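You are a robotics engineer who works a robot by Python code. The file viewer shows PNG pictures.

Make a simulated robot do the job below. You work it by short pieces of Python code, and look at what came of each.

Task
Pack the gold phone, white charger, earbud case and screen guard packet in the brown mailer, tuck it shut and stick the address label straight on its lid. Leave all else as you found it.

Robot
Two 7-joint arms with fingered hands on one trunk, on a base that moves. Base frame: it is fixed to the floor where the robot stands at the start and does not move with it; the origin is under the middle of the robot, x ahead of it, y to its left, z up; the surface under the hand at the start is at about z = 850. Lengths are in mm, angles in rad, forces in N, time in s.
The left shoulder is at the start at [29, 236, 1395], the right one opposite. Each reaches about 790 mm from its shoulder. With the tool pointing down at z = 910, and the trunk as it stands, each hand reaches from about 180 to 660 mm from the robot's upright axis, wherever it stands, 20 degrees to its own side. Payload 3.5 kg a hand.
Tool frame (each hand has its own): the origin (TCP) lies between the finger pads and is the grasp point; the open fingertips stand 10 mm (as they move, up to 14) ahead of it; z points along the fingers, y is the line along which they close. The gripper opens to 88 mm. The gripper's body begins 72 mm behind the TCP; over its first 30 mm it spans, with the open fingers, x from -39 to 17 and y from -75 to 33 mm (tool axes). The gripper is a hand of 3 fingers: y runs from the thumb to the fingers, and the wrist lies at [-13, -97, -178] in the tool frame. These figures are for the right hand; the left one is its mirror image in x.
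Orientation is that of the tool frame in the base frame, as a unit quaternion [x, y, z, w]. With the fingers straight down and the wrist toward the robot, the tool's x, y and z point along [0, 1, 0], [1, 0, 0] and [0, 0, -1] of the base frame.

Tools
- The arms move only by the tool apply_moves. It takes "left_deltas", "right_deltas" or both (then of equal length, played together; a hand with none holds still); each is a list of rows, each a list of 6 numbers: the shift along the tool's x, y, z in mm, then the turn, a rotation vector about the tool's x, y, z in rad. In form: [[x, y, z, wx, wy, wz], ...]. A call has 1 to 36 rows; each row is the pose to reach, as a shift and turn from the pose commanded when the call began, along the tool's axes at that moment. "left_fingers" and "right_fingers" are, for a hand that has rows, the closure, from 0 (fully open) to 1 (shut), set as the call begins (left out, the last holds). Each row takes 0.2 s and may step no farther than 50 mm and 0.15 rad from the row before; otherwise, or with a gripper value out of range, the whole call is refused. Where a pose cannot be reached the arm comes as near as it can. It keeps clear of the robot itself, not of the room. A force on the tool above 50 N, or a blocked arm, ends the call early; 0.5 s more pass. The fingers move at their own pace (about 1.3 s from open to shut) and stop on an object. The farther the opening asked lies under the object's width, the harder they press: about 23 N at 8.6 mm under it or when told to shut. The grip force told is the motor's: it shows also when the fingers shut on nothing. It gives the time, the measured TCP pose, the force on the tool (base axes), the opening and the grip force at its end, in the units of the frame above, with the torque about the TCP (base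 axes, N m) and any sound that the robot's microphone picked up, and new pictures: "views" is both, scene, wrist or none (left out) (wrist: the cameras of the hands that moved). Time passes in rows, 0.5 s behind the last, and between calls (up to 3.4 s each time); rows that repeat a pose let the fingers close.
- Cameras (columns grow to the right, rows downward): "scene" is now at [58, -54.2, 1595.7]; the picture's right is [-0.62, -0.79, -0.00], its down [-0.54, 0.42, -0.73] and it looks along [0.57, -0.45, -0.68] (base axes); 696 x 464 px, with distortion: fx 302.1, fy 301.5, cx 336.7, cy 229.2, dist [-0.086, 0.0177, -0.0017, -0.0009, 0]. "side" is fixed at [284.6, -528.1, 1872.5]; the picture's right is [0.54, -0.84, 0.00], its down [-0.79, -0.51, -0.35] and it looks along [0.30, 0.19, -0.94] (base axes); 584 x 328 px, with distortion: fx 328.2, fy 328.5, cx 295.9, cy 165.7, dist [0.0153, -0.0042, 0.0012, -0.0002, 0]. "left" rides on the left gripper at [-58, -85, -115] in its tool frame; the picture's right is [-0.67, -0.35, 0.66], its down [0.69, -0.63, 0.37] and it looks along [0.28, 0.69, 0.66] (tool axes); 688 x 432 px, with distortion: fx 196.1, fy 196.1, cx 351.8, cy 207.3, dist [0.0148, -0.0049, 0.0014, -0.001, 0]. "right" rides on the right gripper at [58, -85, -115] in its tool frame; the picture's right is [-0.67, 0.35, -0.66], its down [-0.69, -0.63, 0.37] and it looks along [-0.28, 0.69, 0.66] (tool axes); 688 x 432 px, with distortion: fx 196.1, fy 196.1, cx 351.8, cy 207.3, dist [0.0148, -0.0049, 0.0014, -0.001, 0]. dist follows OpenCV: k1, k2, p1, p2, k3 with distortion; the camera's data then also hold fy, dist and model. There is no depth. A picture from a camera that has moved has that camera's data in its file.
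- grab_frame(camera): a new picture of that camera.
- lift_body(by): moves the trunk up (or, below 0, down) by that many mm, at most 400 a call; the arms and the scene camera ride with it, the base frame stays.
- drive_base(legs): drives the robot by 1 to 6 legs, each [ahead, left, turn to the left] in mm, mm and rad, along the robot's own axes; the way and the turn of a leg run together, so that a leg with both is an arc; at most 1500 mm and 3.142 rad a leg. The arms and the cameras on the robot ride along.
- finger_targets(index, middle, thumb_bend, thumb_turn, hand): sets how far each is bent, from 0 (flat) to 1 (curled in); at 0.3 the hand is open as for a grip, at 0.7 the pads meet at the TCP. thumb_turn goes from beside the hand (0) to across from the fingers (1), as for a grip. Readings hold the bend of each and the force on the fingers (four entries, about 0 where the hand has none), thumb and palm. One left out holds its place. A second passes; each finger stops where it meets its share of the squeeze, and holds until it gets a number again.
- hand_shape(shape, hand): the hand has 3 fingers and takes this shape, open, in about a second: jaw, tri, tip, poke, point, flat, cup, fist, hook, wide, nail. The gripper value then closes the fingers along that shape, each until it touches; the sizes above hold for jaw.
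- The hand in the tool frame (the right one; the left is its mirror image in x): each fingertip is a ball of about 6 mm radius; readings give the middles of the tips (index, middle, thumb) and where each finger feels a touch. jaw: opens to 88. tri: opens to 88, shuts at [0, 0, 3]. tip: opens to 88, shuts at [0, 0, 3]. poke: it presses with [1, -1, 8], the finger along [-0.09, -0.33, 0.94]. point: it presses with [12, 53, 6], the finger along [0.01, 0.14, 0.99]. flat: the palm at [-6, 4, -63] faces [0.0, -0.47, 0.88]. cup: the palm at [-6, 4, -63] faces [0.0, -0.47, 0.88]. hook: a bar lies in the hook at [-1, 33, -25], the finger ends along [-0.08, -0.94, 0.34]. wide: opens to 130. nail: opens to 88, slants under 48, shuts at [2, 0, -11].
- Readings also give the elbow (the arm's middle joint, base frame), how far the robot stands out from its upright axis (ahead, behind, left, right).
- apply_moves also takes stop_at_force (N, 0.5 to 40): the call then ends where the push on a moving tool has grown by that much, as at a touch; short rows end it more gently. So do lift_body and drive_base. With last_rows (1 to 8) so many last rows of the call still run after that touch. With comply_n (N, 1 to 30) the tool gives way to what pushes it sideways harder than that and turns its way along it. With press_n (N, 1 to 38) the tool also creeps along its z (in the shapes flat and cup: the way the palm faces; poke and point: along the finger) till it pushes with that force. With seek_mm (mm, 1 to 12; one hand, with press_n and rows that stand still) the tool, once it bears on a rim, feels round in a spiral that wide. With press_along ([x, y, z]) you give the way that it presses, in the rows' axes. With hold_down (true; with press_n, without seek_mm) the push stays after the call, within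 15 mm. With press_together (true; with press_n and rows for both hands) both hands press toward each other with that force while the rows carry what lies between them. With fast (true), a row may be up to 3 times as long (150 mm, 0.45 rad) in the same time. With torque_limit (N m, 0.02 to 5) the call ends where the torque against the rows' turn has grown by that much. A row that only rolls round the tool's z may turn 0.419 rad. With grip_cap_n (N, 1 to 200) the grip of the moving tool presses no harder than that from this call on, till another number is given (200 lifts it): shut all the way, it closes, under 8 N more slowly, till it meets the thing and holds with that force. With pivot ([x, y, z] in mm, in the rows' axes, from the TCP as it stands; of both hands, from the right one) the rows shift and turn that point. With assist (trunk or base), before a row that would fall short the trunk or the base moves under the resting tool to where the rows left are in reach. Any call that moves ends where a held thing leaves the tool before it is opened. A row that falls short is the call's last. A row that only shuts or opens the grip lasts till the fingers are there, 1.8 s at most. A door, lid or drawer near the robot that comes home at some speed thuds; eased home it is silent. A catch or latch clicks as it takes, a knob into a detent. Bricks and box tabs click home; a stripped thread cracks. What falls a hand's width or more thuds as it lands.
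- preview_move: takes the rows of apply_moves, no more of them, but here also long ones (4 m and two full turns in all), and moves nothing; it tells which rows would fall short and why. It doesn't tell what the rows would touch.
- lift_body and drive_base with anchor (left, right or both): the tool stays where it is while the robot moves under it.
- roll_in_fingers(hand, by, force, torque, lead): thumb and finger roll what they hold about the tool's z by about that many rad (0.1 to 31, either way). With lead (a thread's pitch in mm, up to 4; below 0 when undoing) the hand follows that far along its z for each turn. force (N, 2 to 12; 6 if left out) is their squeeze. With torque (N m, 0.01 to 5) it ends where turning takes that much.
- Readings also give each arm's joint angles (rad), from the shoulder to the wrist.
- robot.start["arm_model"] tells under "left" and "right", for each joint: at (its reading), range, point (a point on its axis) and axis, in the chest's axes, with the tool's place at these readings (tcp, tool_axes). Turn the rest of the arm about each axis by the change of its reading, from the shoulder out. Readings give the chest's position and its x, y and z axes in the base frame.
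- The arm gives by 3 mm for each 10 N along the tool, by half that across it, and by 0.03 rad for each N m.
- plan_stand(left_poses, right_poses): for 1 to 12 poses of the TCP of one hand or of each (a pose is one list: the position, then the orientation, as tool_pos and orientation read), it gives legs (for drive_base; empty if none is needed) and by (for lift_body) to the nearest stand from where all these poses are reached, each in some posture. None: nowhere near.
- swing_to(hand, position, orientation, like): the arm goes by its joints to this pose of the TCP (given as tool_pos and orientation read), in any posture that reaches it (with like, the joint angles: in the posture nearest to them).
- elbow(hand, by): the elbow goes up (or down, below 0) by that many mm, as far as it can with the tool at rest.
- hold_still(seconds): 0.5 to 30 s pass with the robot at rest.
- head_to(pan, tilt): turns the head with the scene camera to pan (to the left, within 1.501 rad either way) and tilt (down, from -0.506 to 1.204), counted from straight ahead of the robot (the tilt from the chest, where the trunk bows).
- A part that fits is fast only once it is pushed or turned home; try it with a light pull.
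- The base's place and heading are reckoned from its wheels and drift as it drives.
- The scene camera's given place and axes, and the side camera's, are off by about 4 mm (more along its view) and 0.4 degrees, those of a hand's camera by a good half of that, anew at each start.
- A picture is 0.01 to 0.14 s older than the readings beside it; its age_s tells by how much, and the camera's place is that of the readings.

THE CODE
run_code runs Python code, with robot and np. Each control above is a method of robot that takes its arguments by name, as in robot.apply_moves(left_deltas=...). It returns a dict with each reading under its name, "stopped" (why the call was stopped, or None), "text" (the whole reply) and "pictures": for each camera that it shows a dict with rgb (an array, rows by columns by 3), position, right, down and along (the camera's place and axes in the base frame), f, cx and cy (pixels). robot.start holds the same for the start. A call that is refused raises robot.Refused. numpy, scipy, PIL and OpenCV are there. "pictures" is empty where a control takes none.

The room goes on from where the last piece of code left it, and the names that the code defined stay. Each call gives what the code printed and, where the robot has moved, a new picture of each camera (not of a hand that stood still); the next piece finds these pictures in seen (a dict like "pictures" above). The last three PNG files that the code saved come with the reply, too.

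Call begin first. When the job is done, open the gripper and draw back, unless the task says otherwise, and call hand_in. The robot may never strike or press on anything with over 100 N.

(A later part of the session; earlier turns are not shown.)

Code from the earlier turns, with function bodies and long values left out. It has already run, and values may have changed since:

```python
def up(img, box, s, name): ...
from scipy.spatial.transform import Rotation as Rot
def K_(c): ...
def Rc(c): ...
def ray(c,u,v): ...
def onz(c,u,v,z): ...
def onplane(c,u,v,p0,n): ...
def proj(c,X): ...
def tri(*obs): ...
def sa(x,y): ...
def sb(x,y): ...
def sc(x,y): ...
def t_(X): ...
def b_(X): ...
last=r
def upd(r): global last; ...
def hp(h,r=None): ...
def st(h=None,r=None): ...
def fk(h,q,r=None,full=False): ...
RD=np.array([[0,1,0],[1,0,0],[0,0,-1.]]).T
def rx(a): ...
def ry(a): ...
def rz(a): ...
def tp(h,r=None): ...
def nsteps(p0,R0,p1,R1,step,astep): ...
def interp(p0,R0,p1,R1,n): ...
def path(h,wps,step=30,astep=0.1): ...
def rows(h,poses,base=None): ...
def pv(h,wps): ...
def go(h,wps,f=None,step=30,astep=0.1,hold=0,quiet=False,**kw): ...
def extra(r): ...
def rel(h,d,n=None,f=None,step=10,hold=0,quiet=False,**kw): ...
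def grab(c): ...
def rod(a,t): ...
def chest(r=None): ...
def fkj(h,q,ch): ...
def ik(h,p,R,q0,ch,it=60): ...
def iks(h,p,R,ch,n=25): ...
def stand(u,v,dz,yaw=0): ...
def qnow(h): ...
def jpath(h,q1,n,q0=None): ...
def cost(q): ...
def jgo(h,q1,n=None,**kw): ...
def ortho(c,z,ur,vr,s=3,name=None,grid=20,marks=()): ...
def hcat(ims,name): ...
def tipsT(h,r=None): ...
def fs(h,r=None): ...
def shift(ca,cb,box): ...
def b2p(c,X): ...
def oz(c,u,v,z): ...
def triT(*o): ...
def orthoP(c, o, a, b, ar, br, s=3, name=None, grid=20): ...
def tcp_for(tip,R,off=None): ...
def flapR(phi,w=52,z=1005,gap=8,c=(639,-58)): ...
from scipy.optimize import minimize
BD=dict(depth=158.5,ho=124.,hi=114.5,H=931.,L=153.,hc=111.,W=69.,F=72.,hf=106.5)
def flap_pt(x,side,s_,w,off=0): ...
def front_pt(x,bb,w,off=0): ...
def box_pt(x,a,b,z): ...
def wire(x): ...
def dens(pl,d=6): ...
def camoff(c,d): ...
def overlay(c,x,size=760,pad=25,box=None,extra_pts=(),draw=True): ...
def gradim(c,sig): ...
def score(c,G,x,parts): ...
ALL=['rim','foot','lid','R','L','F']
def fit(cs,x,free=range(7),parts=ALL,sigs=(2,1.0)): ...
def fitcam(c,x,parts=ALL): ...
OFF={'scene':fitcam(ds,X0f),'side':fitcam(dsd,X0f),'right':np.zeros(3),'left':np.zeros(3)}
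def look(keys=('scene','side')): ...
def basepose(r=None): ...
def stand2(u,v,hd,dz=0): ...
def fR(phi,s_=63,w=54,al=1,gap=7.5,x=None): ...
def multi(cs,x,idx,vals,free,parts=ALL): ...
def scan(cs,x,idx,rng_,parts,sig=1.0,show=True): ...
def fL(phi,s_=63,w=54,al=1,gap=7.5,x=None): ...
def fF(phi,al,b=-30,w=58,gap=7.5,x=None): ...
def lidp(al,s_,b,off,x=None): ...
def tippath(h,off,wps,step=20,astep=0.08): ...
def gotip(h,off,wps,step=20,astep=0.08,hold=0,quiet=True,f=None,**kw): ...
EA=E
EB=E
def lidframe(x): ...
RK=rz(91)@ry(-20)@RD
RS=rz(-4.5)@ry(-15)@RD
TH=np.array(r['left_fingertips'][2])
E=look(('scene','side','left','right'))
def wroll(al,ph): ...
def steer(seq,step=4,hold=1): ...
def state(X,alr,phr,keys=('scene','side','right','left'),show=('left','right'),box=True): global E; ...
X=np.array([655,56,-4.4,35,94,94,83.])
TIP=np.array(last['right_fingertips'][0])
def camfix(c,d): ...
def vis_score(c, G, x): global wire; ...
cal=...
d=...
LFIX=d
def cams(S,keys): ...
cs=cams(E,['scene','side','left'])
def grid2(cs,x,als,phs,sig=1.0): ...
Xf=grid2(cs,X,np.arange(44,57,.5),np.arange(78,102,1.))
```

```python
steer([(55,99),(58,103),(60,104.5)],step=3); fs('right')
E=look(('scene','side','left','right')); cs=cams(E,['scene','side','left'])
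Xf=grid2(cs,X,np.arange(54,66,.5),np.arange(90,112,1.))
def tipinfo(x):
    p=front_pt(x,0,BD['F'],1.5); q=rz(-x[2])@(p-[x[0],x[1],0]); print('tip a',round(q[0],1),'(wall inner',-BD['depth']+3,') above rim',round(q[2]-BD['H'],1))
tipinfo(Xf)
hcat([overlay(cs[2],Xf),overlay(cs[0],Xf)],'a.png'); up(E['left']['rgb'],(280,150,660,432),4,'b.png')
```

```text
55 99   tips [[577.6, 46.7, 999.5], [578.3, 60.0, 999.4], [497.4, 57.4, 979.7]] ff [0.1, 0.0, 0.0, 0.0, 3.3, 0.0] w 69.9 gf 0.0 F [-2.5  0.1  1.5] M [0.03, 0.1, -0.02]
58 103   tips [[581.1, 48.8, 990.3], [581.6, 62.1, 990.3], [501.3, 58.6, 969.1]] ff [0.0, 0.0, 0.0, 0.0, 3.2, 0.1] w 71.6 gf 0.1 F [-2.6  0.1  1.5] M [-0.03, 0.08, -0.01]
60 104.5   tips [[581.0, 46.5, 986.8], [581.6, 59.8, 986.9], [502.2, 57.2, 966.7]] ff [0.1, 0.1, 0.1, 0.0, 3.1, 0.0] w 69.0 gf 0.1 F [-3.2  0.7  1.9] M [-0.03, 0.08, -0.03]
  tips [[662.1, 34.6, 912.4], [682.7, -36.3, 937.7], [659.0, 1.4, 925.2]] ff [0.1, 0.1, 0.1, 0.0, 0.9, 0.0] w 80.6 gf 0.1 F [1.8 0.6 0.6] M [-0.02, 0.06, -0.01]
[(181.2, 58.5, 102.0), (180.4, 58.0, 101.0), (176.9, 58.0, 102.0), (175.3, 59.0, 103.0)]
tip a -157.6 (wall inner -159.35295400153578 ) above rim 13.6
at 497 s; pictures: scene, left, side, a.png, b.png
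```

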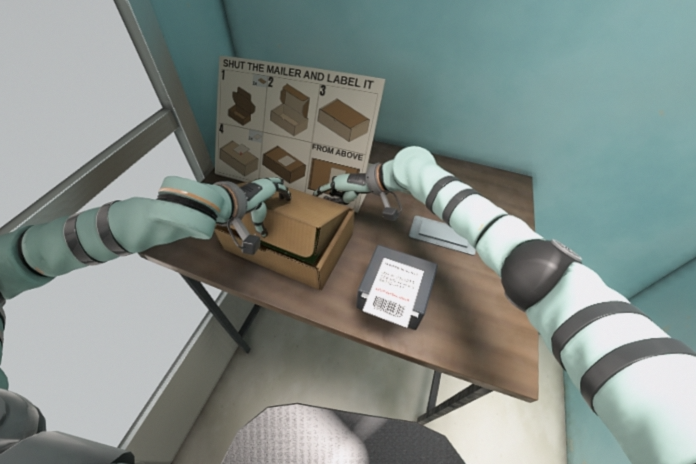

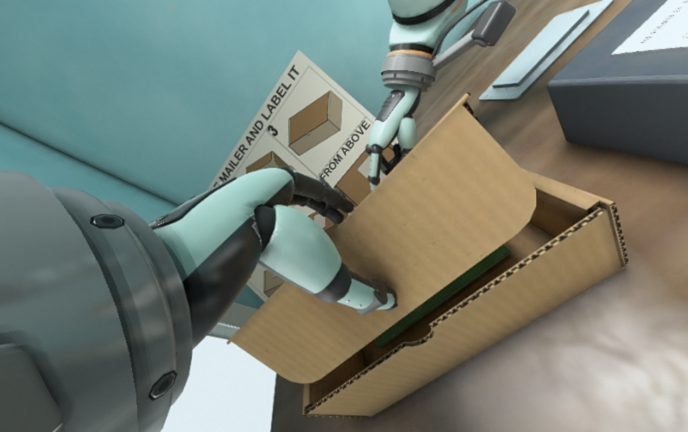

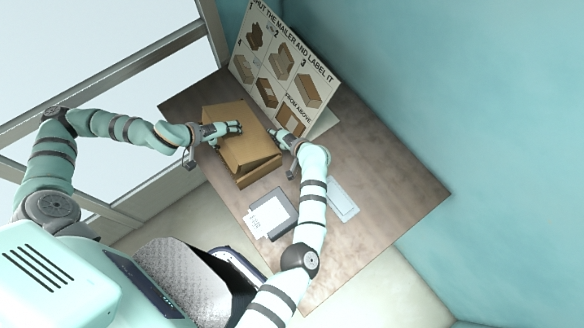

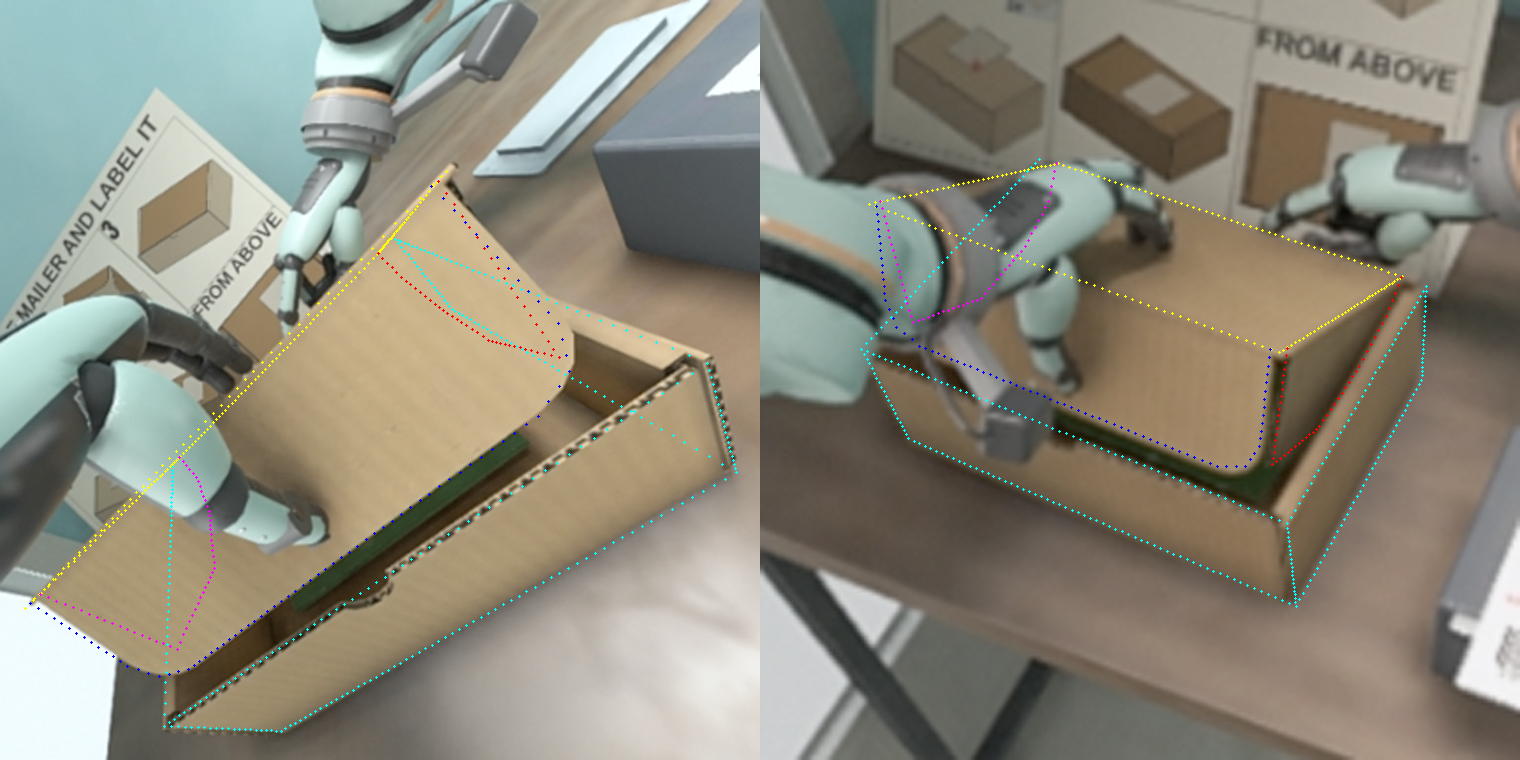

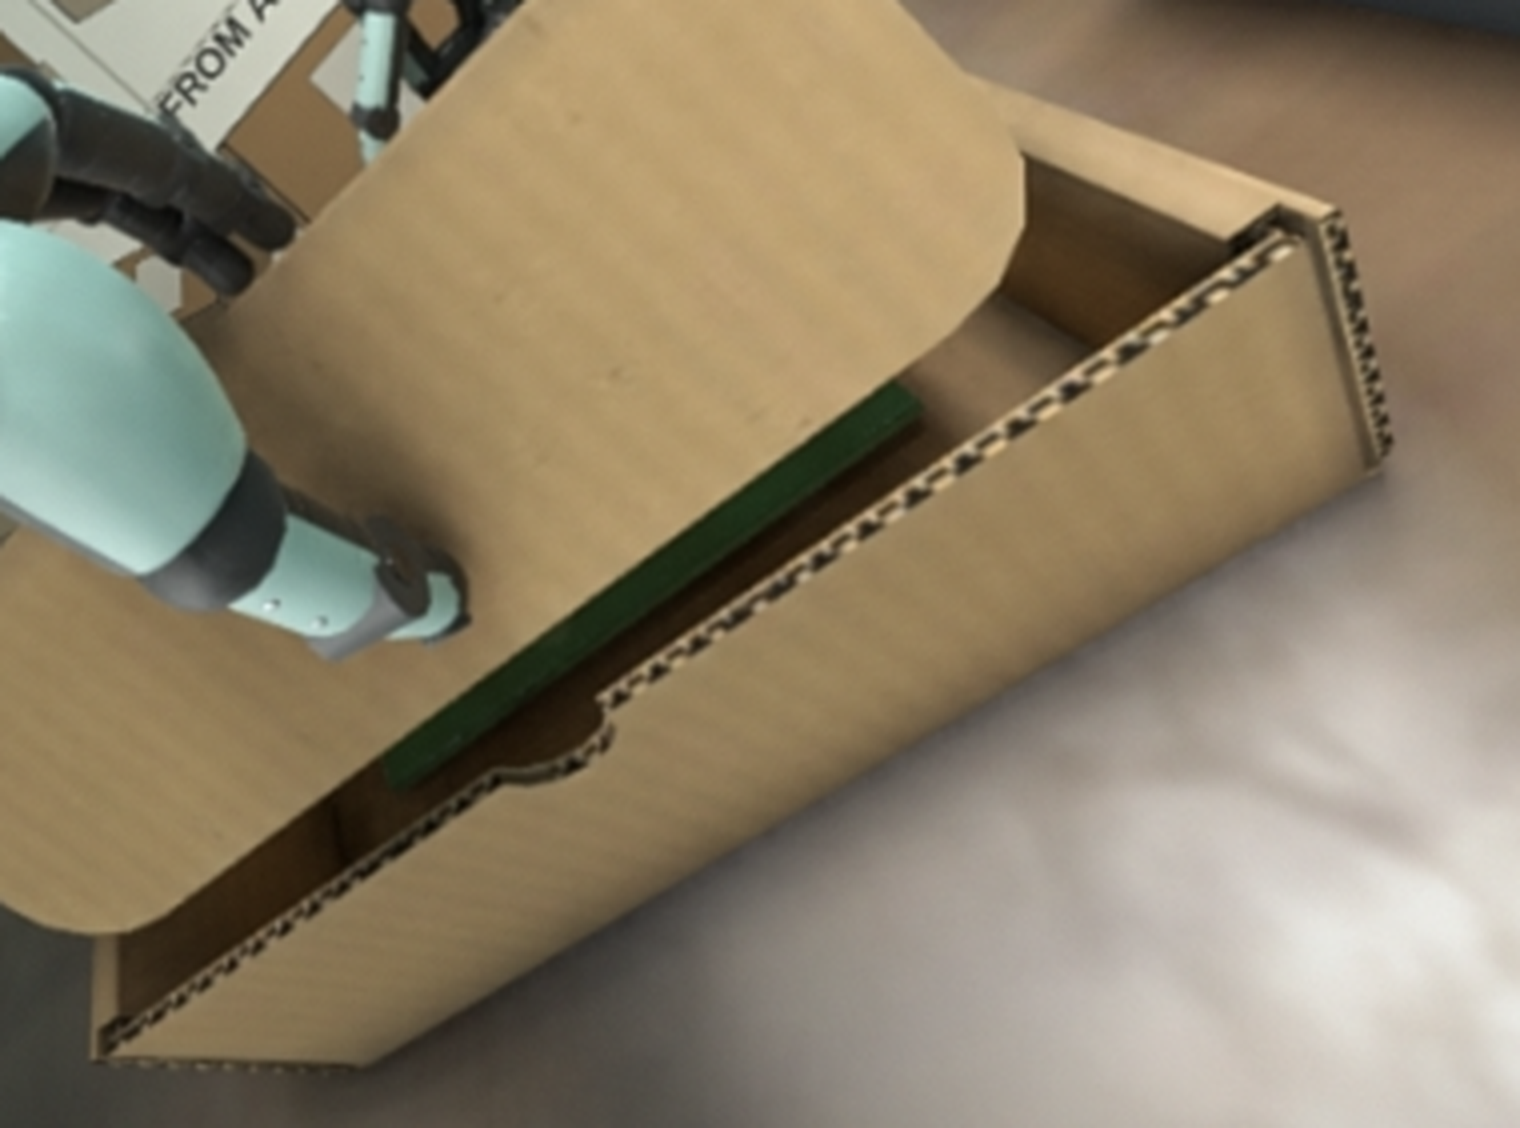

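```python
def hinge_move(h,da,shift=(0,0,0),n=None,hold=1,x=None,**kw):
    x=X if x is None else x; p,R=tp(h); o=np.array([x[0],x[1],BD['hz']]); Rb=rz(x[2]); n=n or max(2,int(abs(da)/1.0)); ps=[]
    for k in range(1,n+1):
        Q=Rb@ry(-da*k/n)@Rb.T; ps.append((o+Q@(p+Rb@np.array(shift)*min(1,2*k/n)-o),Q@R))
    ps+=[ps[-1]]*hold
    r=upd(robot.apply_moves(**{h+'_deltas':rows(h,ps)},**kw)); fs(h); 
    if r['stopped'] or 'reach' in r['text'] or 'sound' in r['text']: extra(r)
    return r
r=hinge_move('left',4.0,shift=(2,0,0)); fs('right')
E=look(('scene','side','left','right')); cs=cams(E,['scene','side','left'])
Xf=grid2(cs,X,np.arange(58,68,.5),np.arange(94,112,1.)); tipinfo(Xf)
hcat([overlay(cs[2],Xf),overlay(cs[0],Xf)],'a.png'); up(E['left']['rgb'],(280,150,660,432),4,'b.png')
```

```text
tips [[579.5, 46.6, 980.5], [580.2, 59.9, 980.4], [501.5, 57.0, 953.1]] ff [0.0, 0.0, 0.1, 0.0, 2.8, 0.0] w 70.4 gf 0.1 F [-3.2  0.7  2. ] M [-0.01, 0.07, 0.0]
  tips [[661.9, 34.6, 912.5], [682.6, -36.3, 937.8], [660.1, 1.8, 923.9]] ff [0.2, 0.0, 0.0, 0.1, 0.9, 0.0] w 80.6 gf 0.0 F [ 0.8 -0.5  0. ] M [0.02, 0.02, -0.01]
[(178.5, 61.5, 103.0), (175.6, 62.0, 104.0), (174.4, 62.0, 103.0), (173.9, 62.5, 104.0)]
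tip a -156.8 (wall inner -159.35295400153578 ) above rim 4.9
at 498 s; pictures: scene, left, side, a.png, b.png
```

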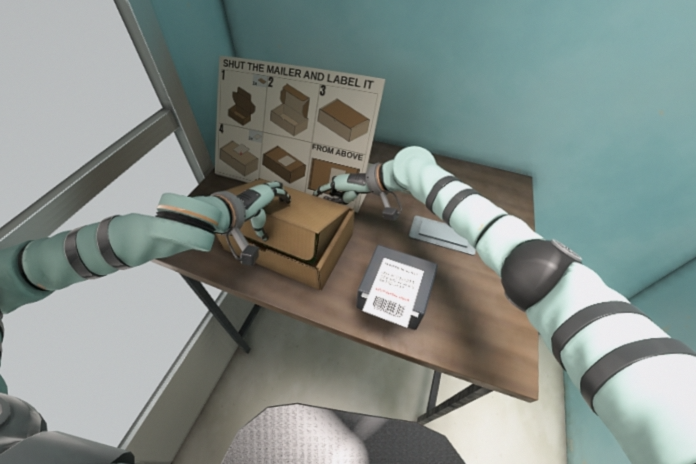

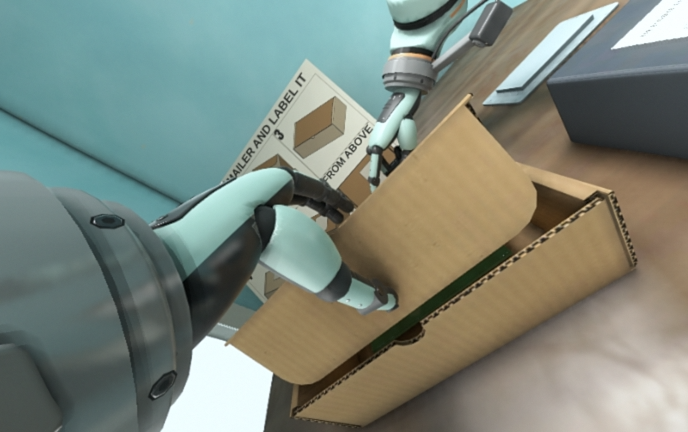

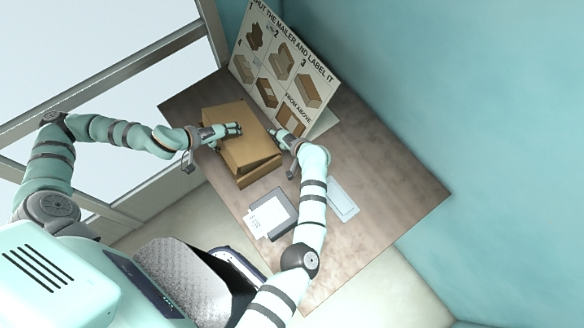

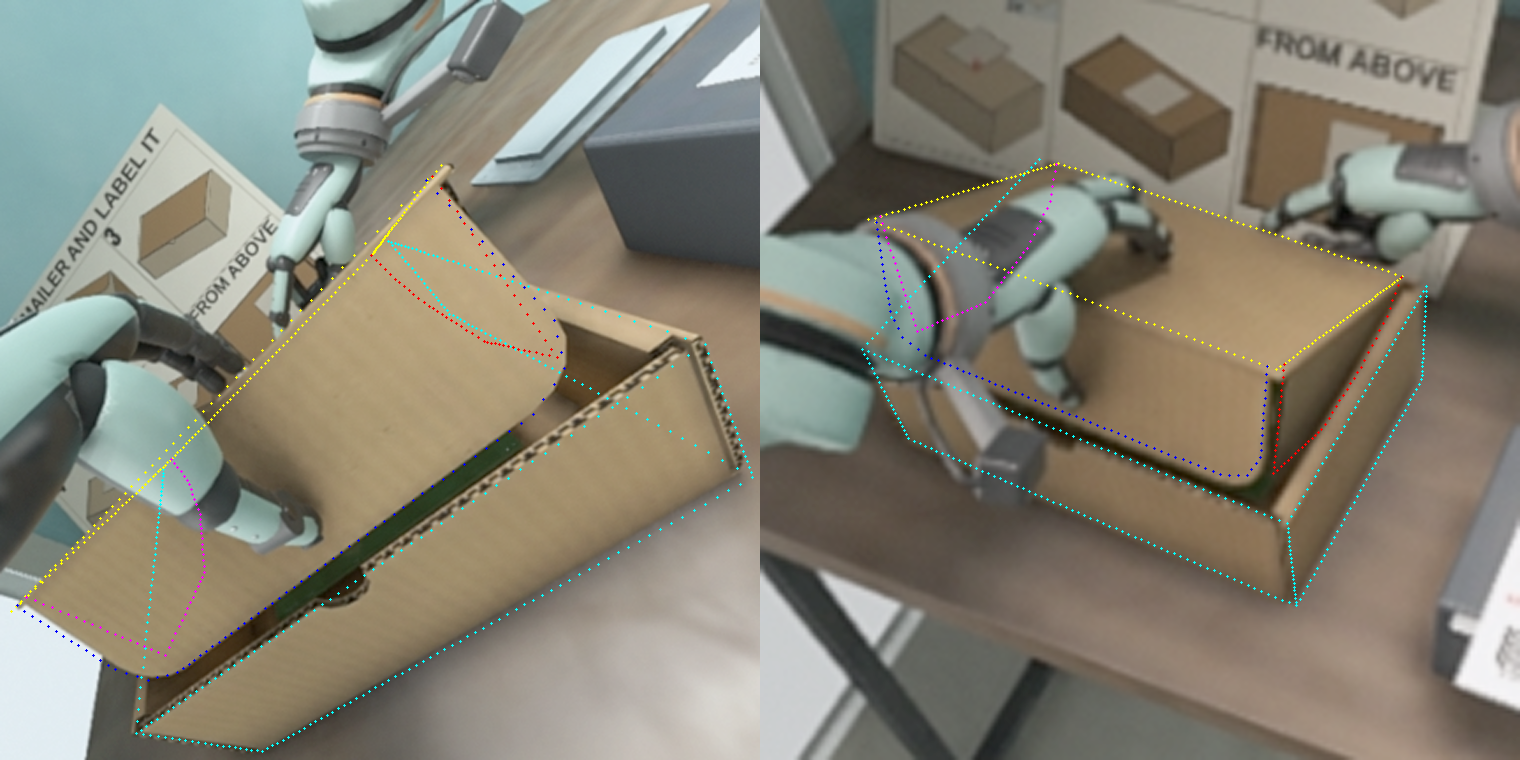

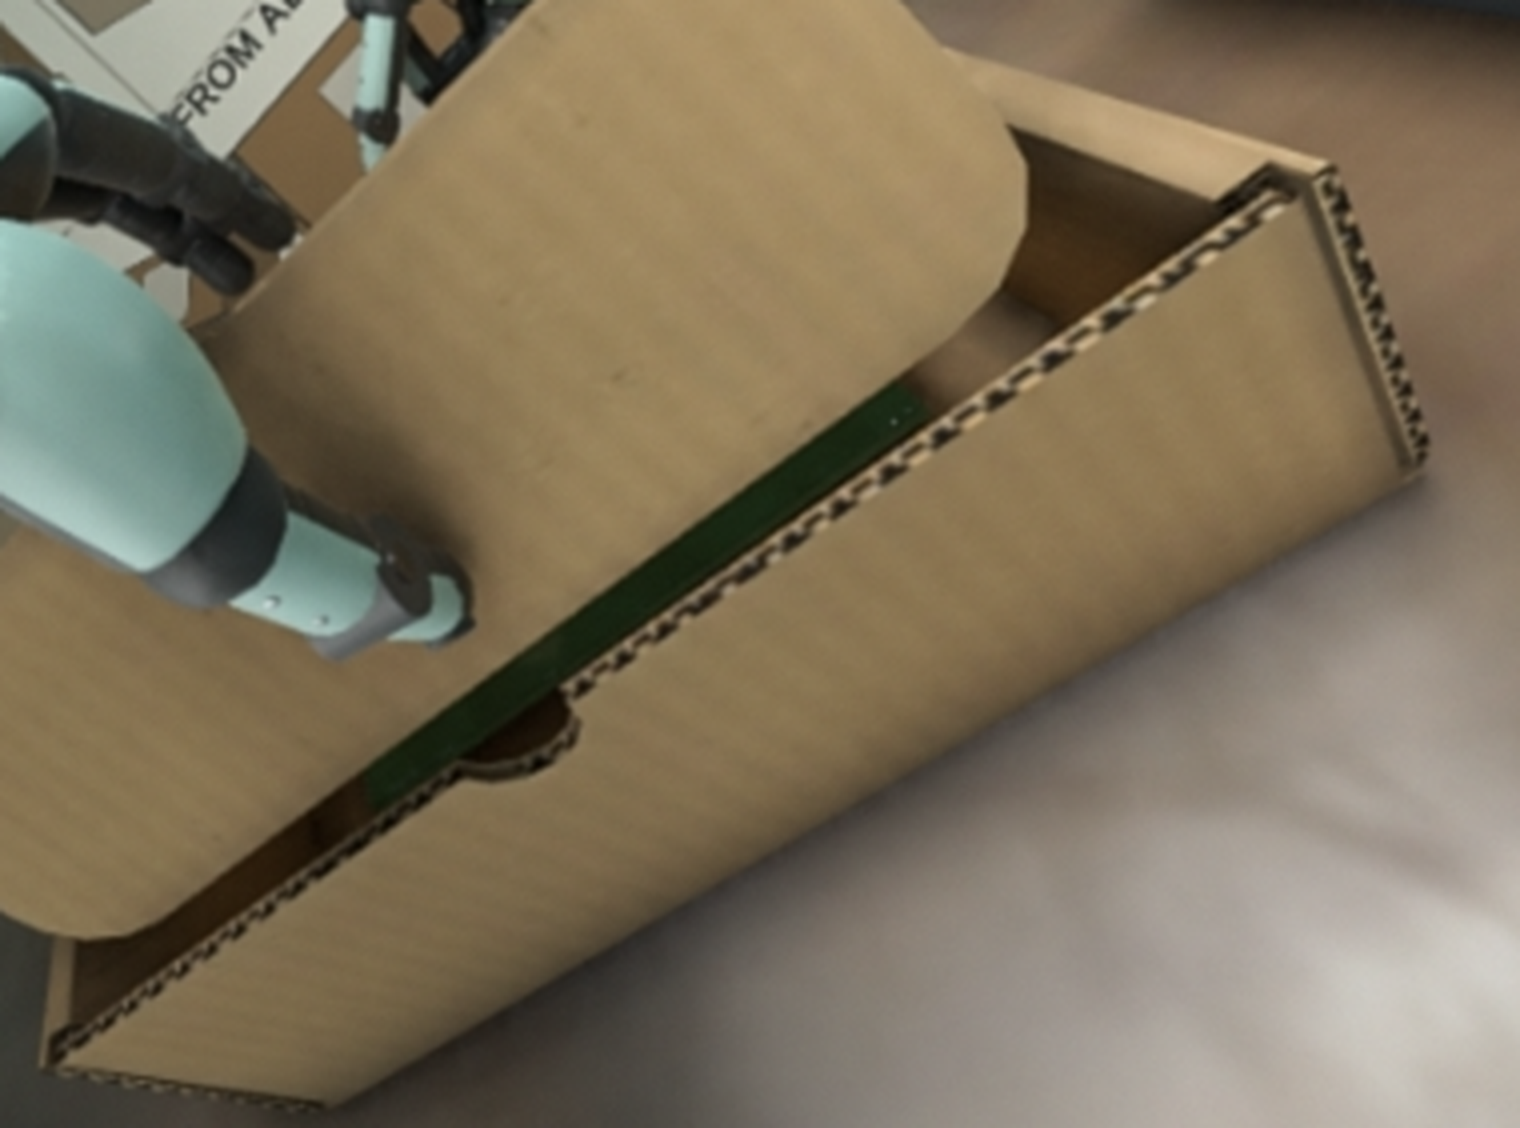

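```python
r=hinge_move('left',4.0,shift=(0.5,0,0)); fs('right')
E=look(('scene','side','left','right')); cs=cams(E,['scene','side','left'])
Xf=grid2(cs,X,np.arange(60,70,.5),np.arange(94,112,1.)); tipinfo(Xf)
hcat([overlay(cs[2],Xf,draw=False),overlay(cs[0],Xf,draw=False)],'a.png'); up(E['left']['rgb'],(280,150,660,432),4,'b.png')
```

```text
tips [[574.7, 47.8, 976.2], [575.4, 61.1, 976.1], [498.8, 58.0, 943.5]] ff [0.1, 0.0, 0.1, 0.0, 2.6, 0.1] w 70.4 gf 0.1 F [-2.   0.   0.8] M [0.02, 0.1, -0.03]
  tips [[662.2, 34.7, 912.3], [682.5, -36.3, 937.7], [659.5, 1.5, 924.6]] ff [0.0, 0.0, 0.1, 0.1, 1.1, 0.1] w 80.6 gf 0.0 F [ 1.5 -0.3 -0.9] M [-0.02, 0.03, 0.0]
[(177.2, 66.0, 104.0), (173.0, 66.5, 105.0), (171.0, 66.0, 98.0), (170.8, 66.5, 104.0)]
tip a -155.3 (wall inner -159.35295400153578 ) above rim -7.7
at 499 s; pictures: scene, left, side, a.png, b.png
```

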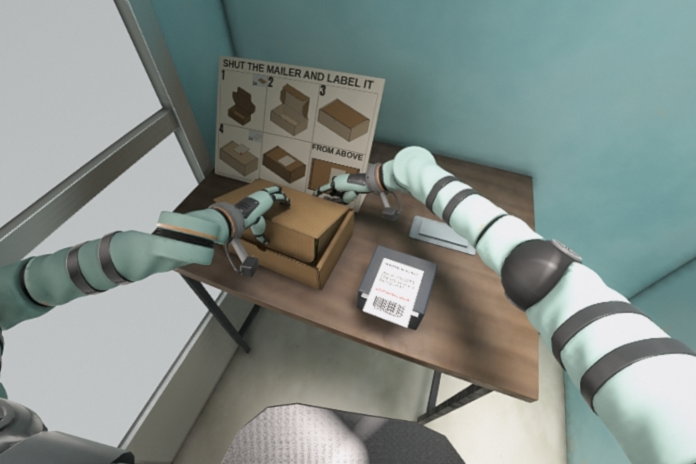

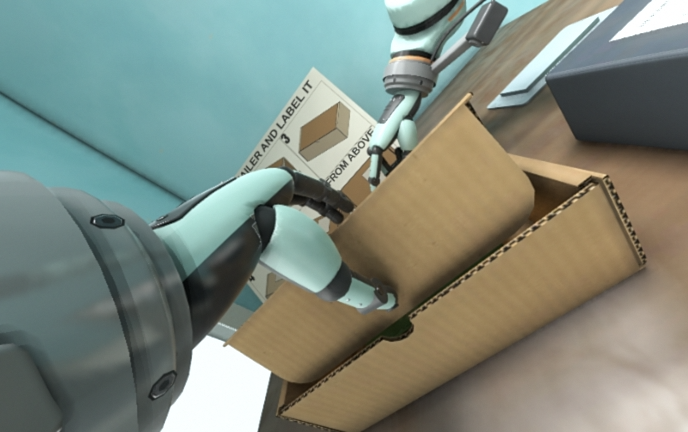

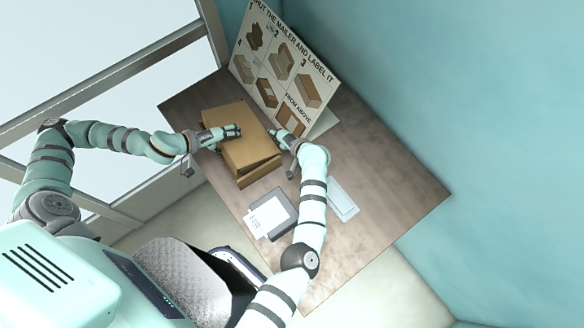

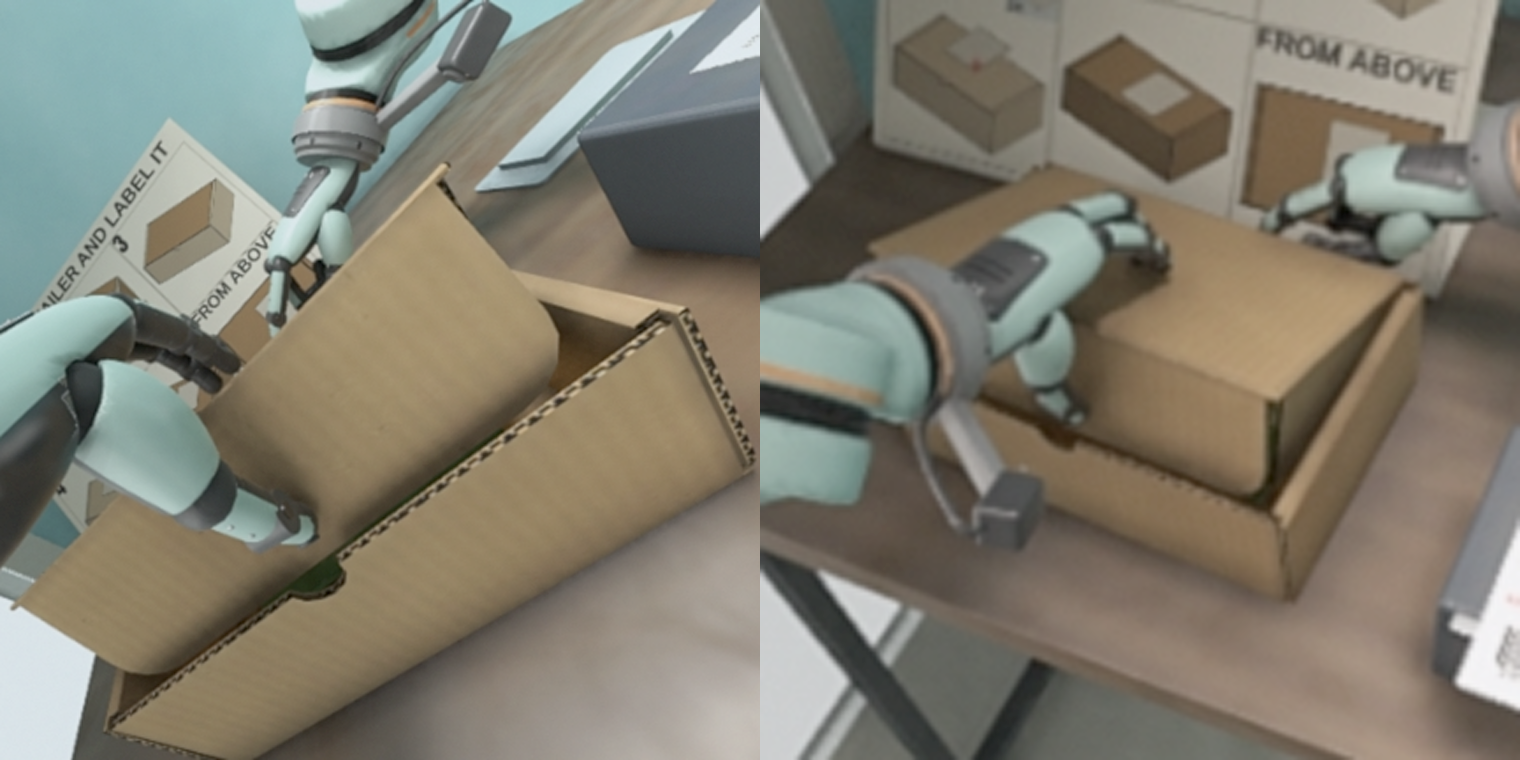

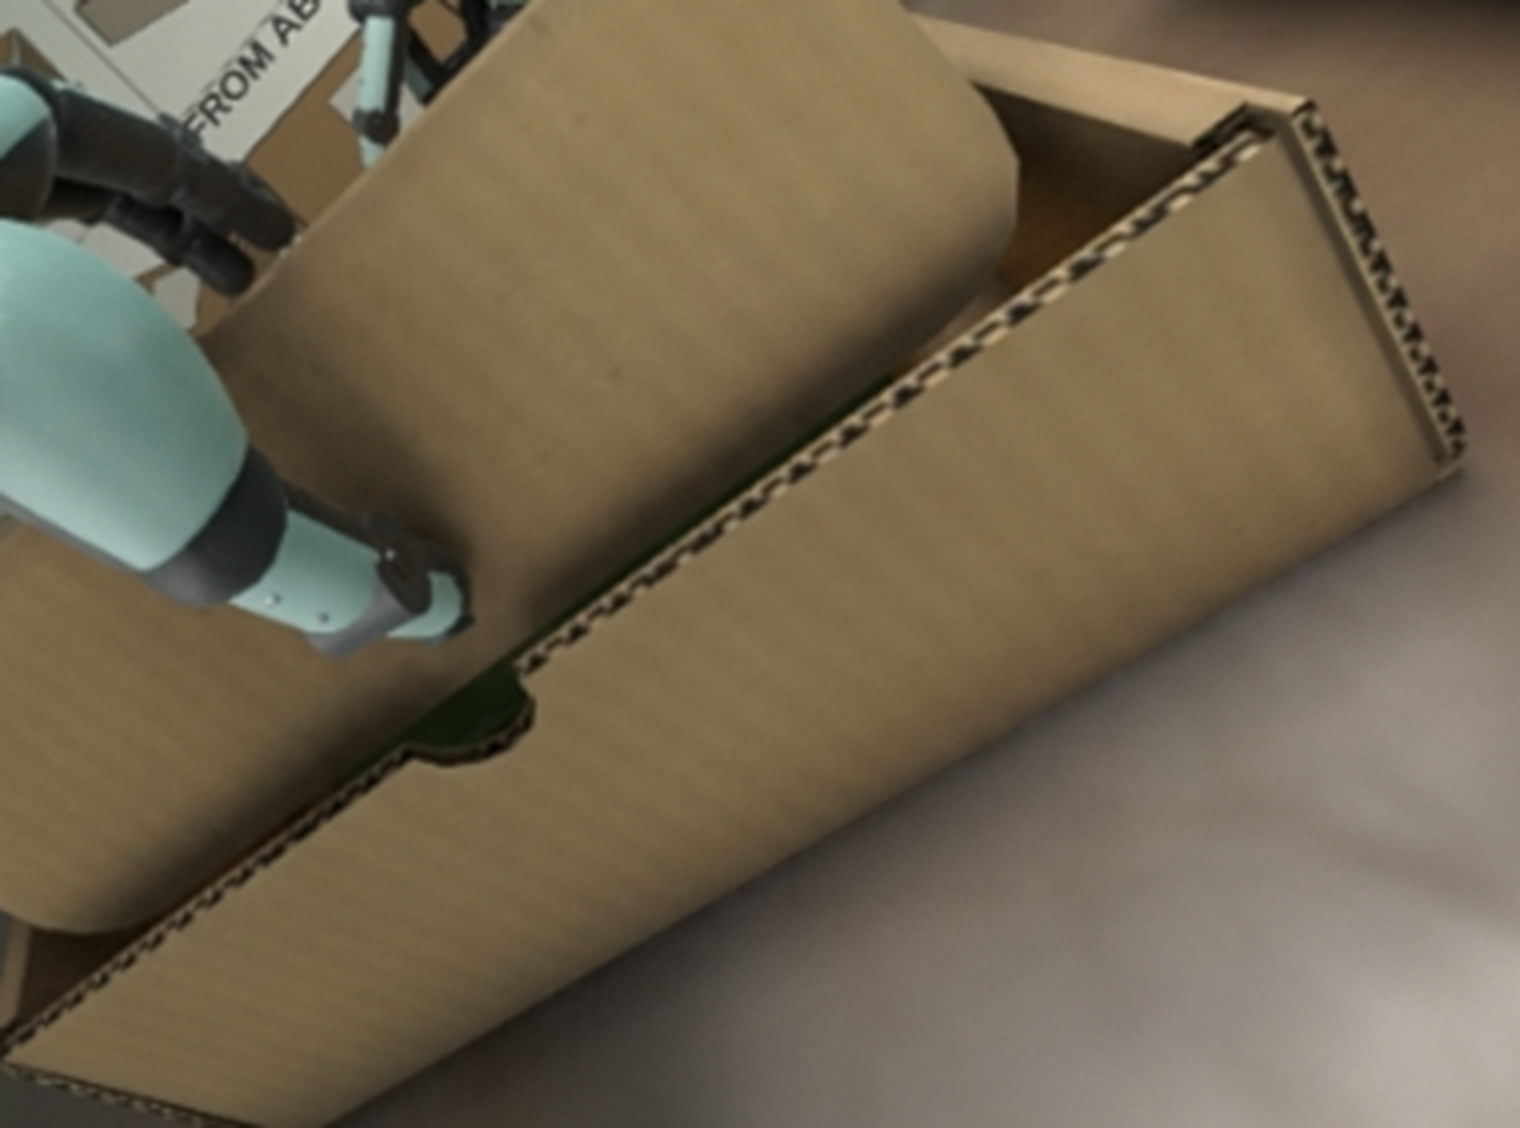

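```python
def pitch_about(h,P0,deg,n=None,shift=(0,0,0),hold=1,**kw):
    p,R=tp(h); Rb=rz(X[2]); n=n or max(2,int(abs(deg)/1.2)); ps=[]
    for k in range(1,n+1):
        Q=Rb@ry(deg*k/n)@Rb.T; ps.append((P0+Q@(p-P0)+Rb@np.array(shift)*k/n,Q@R))
    ps+=[ps[-1]]*hold
    r=upd(robot.apply_moves(**{h+'_deltas':rows(h,ps)},**kw)); fs(h)
    if r['stopped'] or 'reach' in r['text'] or 'sound' in r['text']: extra(r)
    return r
for k in range(4):
    r=pitch_about('left',tipsT('left')[2],1.5)
    if sum(r['left_finger forces'][:2])>0.7: break
if sum(r['left_finger forces'][:2])>0.7:
    r=pitch_about('left',tipsT('left')[:2].mean(0),14,shift=(-1.5,0,-3.5))
st('left')
E=look(('scene','side','left','right')); cs=cams(E,['scene','side','left'])
Xf=grid2(cs,X,np.arange(62,76,.5),np.arange(94,112,1.)); tipinfo(Xf)
hcat([overlay(cs[2],Xf,draw=False),overlay(cs[0],Xf,draw=False)],'a.png')
```

```text
tips [[577.8, 47.3, 972.1], [578.6, 60.6, 972.1], [500.2, 58.4, 942.8]] ff [0.1, 0.0, 0.0, 0.0, 2.5, 0.0] w 68.9 gf 0.1 F [-2.   0.2  1.8] M [0.02, 0.08, -0.04]
  tips [[578.4, 47.4, 970.5], [579.1, 60.7, 970.5], [500.3, 57.9, 942.0]] ff [0.2, 0.2, 0.0, 0.0, 2.1, 0.0] w 71.4 gf 0.0 F [-2.1  0.6  0.3] M [-0.02, 0.05, 0.03]
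  tips [[578.3, 46.5, 968.9], [578.9, 59.8, 968.9], [498.4, 57.0, 942.7]] ff [0.8, 0.9, 0.1, 0.0, 2.2, 0.1] w 69.5 gf 0.1 F [-3.4  0.3  0.5] M [-0.04, -0.05, -0.02]
  tips [[578.0, 45.8, 965.4], [578.9, 59.5, 965.8], [495.3, 56.8, 959.3]] ff [0.4, 2.4, 0.0, 0.0, 0.0, 0.1] w 69.3 gf 0.1 F [0.5 0.4 2.7] M [0.01, -0.11, -0.03]
left T [537.3  53.4 965.1] y [0.993, -0.084, 0.087] z [0.087, -0.009, -0.996] F [0.5 0.4 2.7] w 69.3 gf 0.1 elb [ 224.5  282.3 1117.8] q [0.803, 1.136, -0.784, 2.197, 1.136, -1.395, 1.314]
[(175.0, 69.0, 99.0), (172.4, 68.0, 99.0), (171.8, 68.5, 99.0), (171.4, 70.0, 100.0)]
tip a -160.9 (wall inner -159.35295400153578 ) above rim -14.6
at 505 s; pictures: scene, left, side, a.png
```

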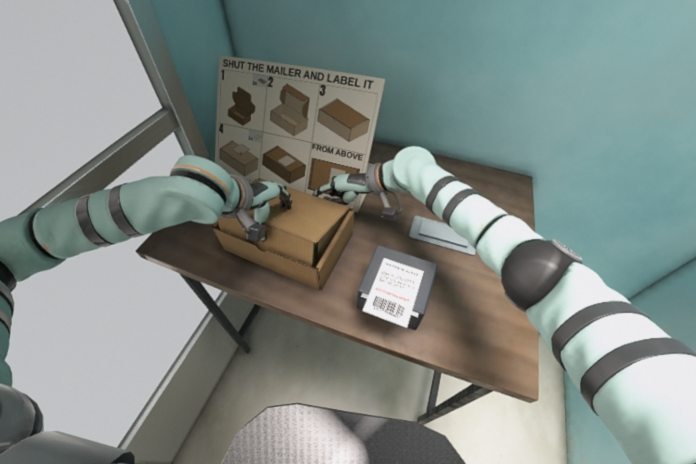

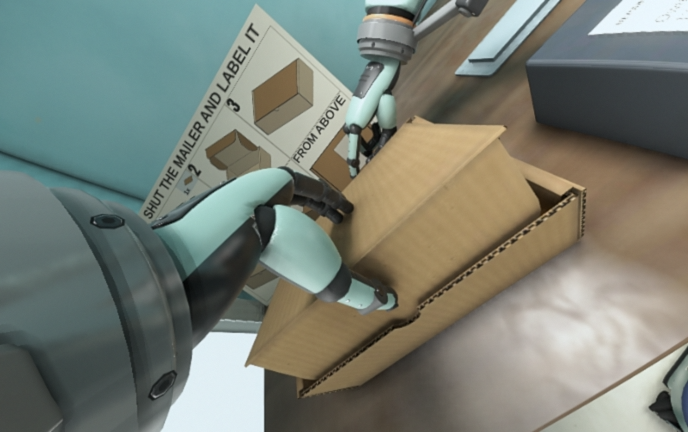

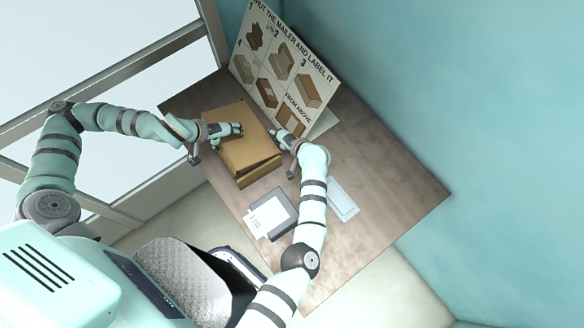

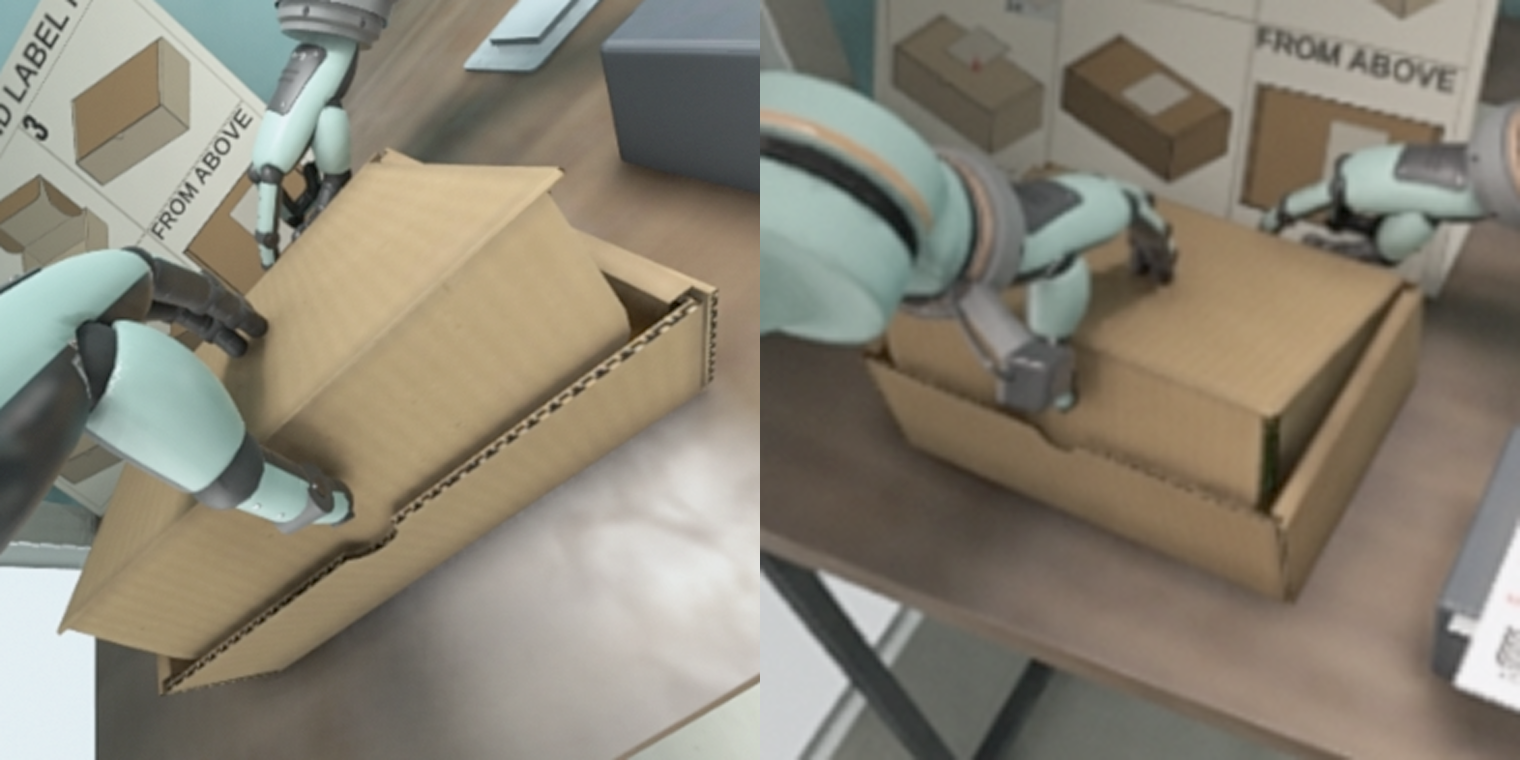

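```python
r=upd(robot.finger_targets(thumb_bend=0.25,hand='left')); fs('left')
def lidpress(al,s_,pitch,step=3,**kw):
    off=np.array(last['left_fingertips'][:2]).mean(0)
    r=gotip('left',off,[(lidp(al,s_,-7,-7.5),rz(X[2])@ry(pitch)@RD,step)],astep=0.03,hold=1,**kw); print(al,end=' '); fs('left')
    if 'sound' in r['text']: extra(r)
    return r
for al,s_,pt in ((75,84,0),(81,85,3),(86,85,6)):
    r=lidpress(al,s_,pt)
    if r['stopped'] or sum(r['left_finger forces'][:2])>14: break
st('left')
E=look(('scene','side','left','right')); cs=cams(E,['scene','side','left'])
hcat([overlay(cs[2],Xf,draw=False),overlay(cs[0],Xf,draw=False)],'a.png')
```

```text
tips [[578.3, 44.7, 966.0], [578.8, 59.4, 965.9], [484.6, 60.3, 960.5]] ff [0.1, 2.6, 0.0, 0.0, 0.0, 0.0] w 80.5 gf 1.0 F [-0.5  0.4  3.1] M [-0.0, -0.11, 0.01]
75   tips [[576.1, 49.8, 960.8], [579.0, 63.8, 960.6], [482.2, 64.9, 963.9]] ff [0.1, 2.0, 0.0, 0.0, 0.0, 0.1] w 80.3 gf 1.1 F [ 1.  -1.4  1.8] M [-0.01, -0.1, -0.03]
81   tips [[569.4, 48.0, 954.7], [572.3, 62.1, 954.3], [475.7, 62.8, 962.4]] ff [0.0, 2.3, 0.1, 0.0, 0.0, 0.1] w 80.3 gf 1.4 F [0.4 1.7 2.2] M [0.01, -0.1, 0.05]
86   tips [[568.6, 47.9, 944.2], [569.8, 62.1, 944.2], [475.5, 62.6, 956.9]] ff [0.1, 1.9, 0.1, 0.1, 0.0, 0.0] w 80.3 gf 0.8 F [0.8 0.5 1.9] M [-0.0, -0.11, -0.02]
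left T [528.   56.2 951.3] y [0.992, -0.076, -0.104] z [-0.103, 0.006, -0.995] F [0.8 0.5 1.9] w 80.3 gf 0.8 elb [ 248.4  277.6 1128.4] q [0.901, 1.114, -0.85, 2.108, 1.368, -1.515, 1.3]
at 509 s; pictures: scene, left, side, a.png
```

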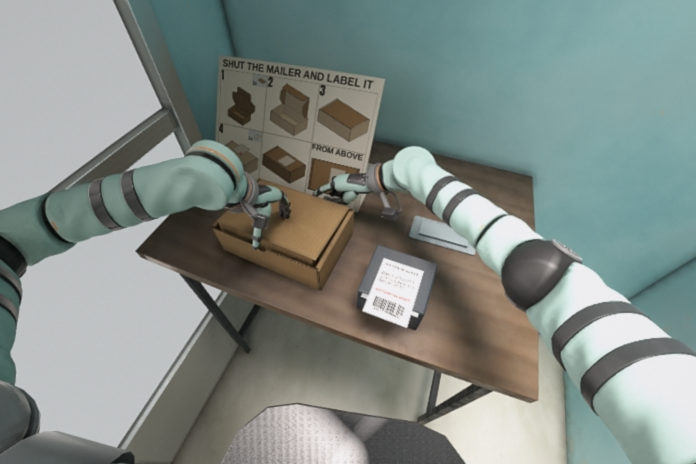

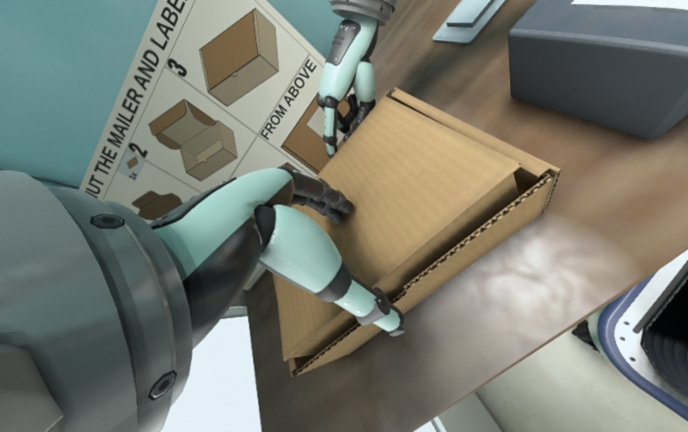

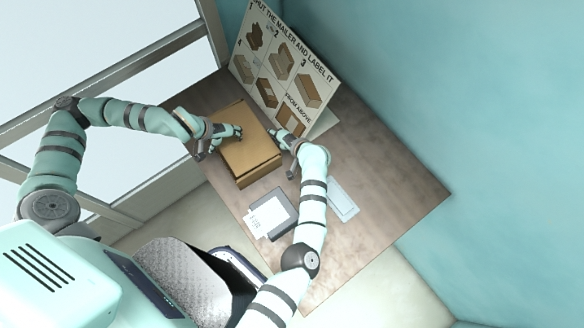

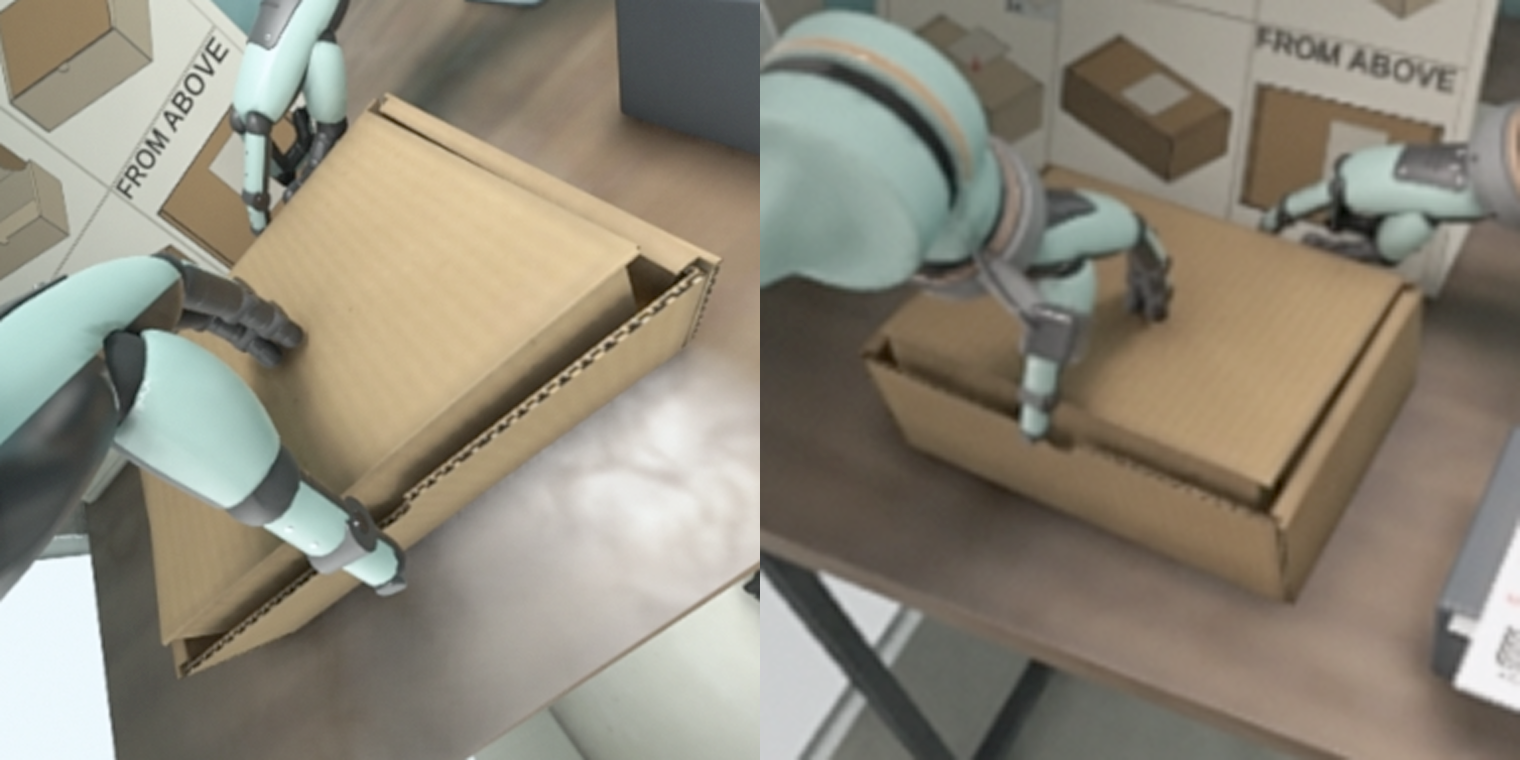

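```python
r=rel('left',[0,0,-16],step=1.0,stop_at_force=6,quiet=True); fs('left'); extra(r)
r=upd(robot.hold_still(seconds=1)); fs('left'); extra(r)
E=look(('scene','side','left','right')); cs=cams(E,['scene','side','left'])
Xs=X.copy(); Xs[3]=90; Xs[6]=88
hcat([overlay(cs[2],Xs,draw=False),overlay(cs[0],Xs,draw=False)],'a.png')
```

```text
tips [[568.8, 47.6, 934.5], [569.3, 61.4, 935.0], [475.6, 62.1, 946.6]] ff [0.0, 1.8, 0.1, 0.0, 0.1, 0.0] w 80.3 gf 0.8 F [1.5 0.2 1.9] M [-0.0, -0.08, -0.01]
  >> left joints allow a turn about the tool's z of: [2.269, -1.047]
  >> stops so far: 1
  >> stopped in row 15 (left hand): the force on the tool changed by as much as was asked; the commanded pose now lies on the row's line, as far along as the tool got
  tips [[566.5, 48.3, 936.6], [567.9, 62.2, 936.7], [473.3, 62.9, 949.5]] ff [0.0, 2.5, 0.1, 0.0, 0.0, 0.1] w 80.3 gf 1.7 F [ 1.9 -0.5  1.9] M [0.01, -0.1, -0.01]
  >> stops so far: 1
at 513 s; pictures: scene, left, side, a.png
```

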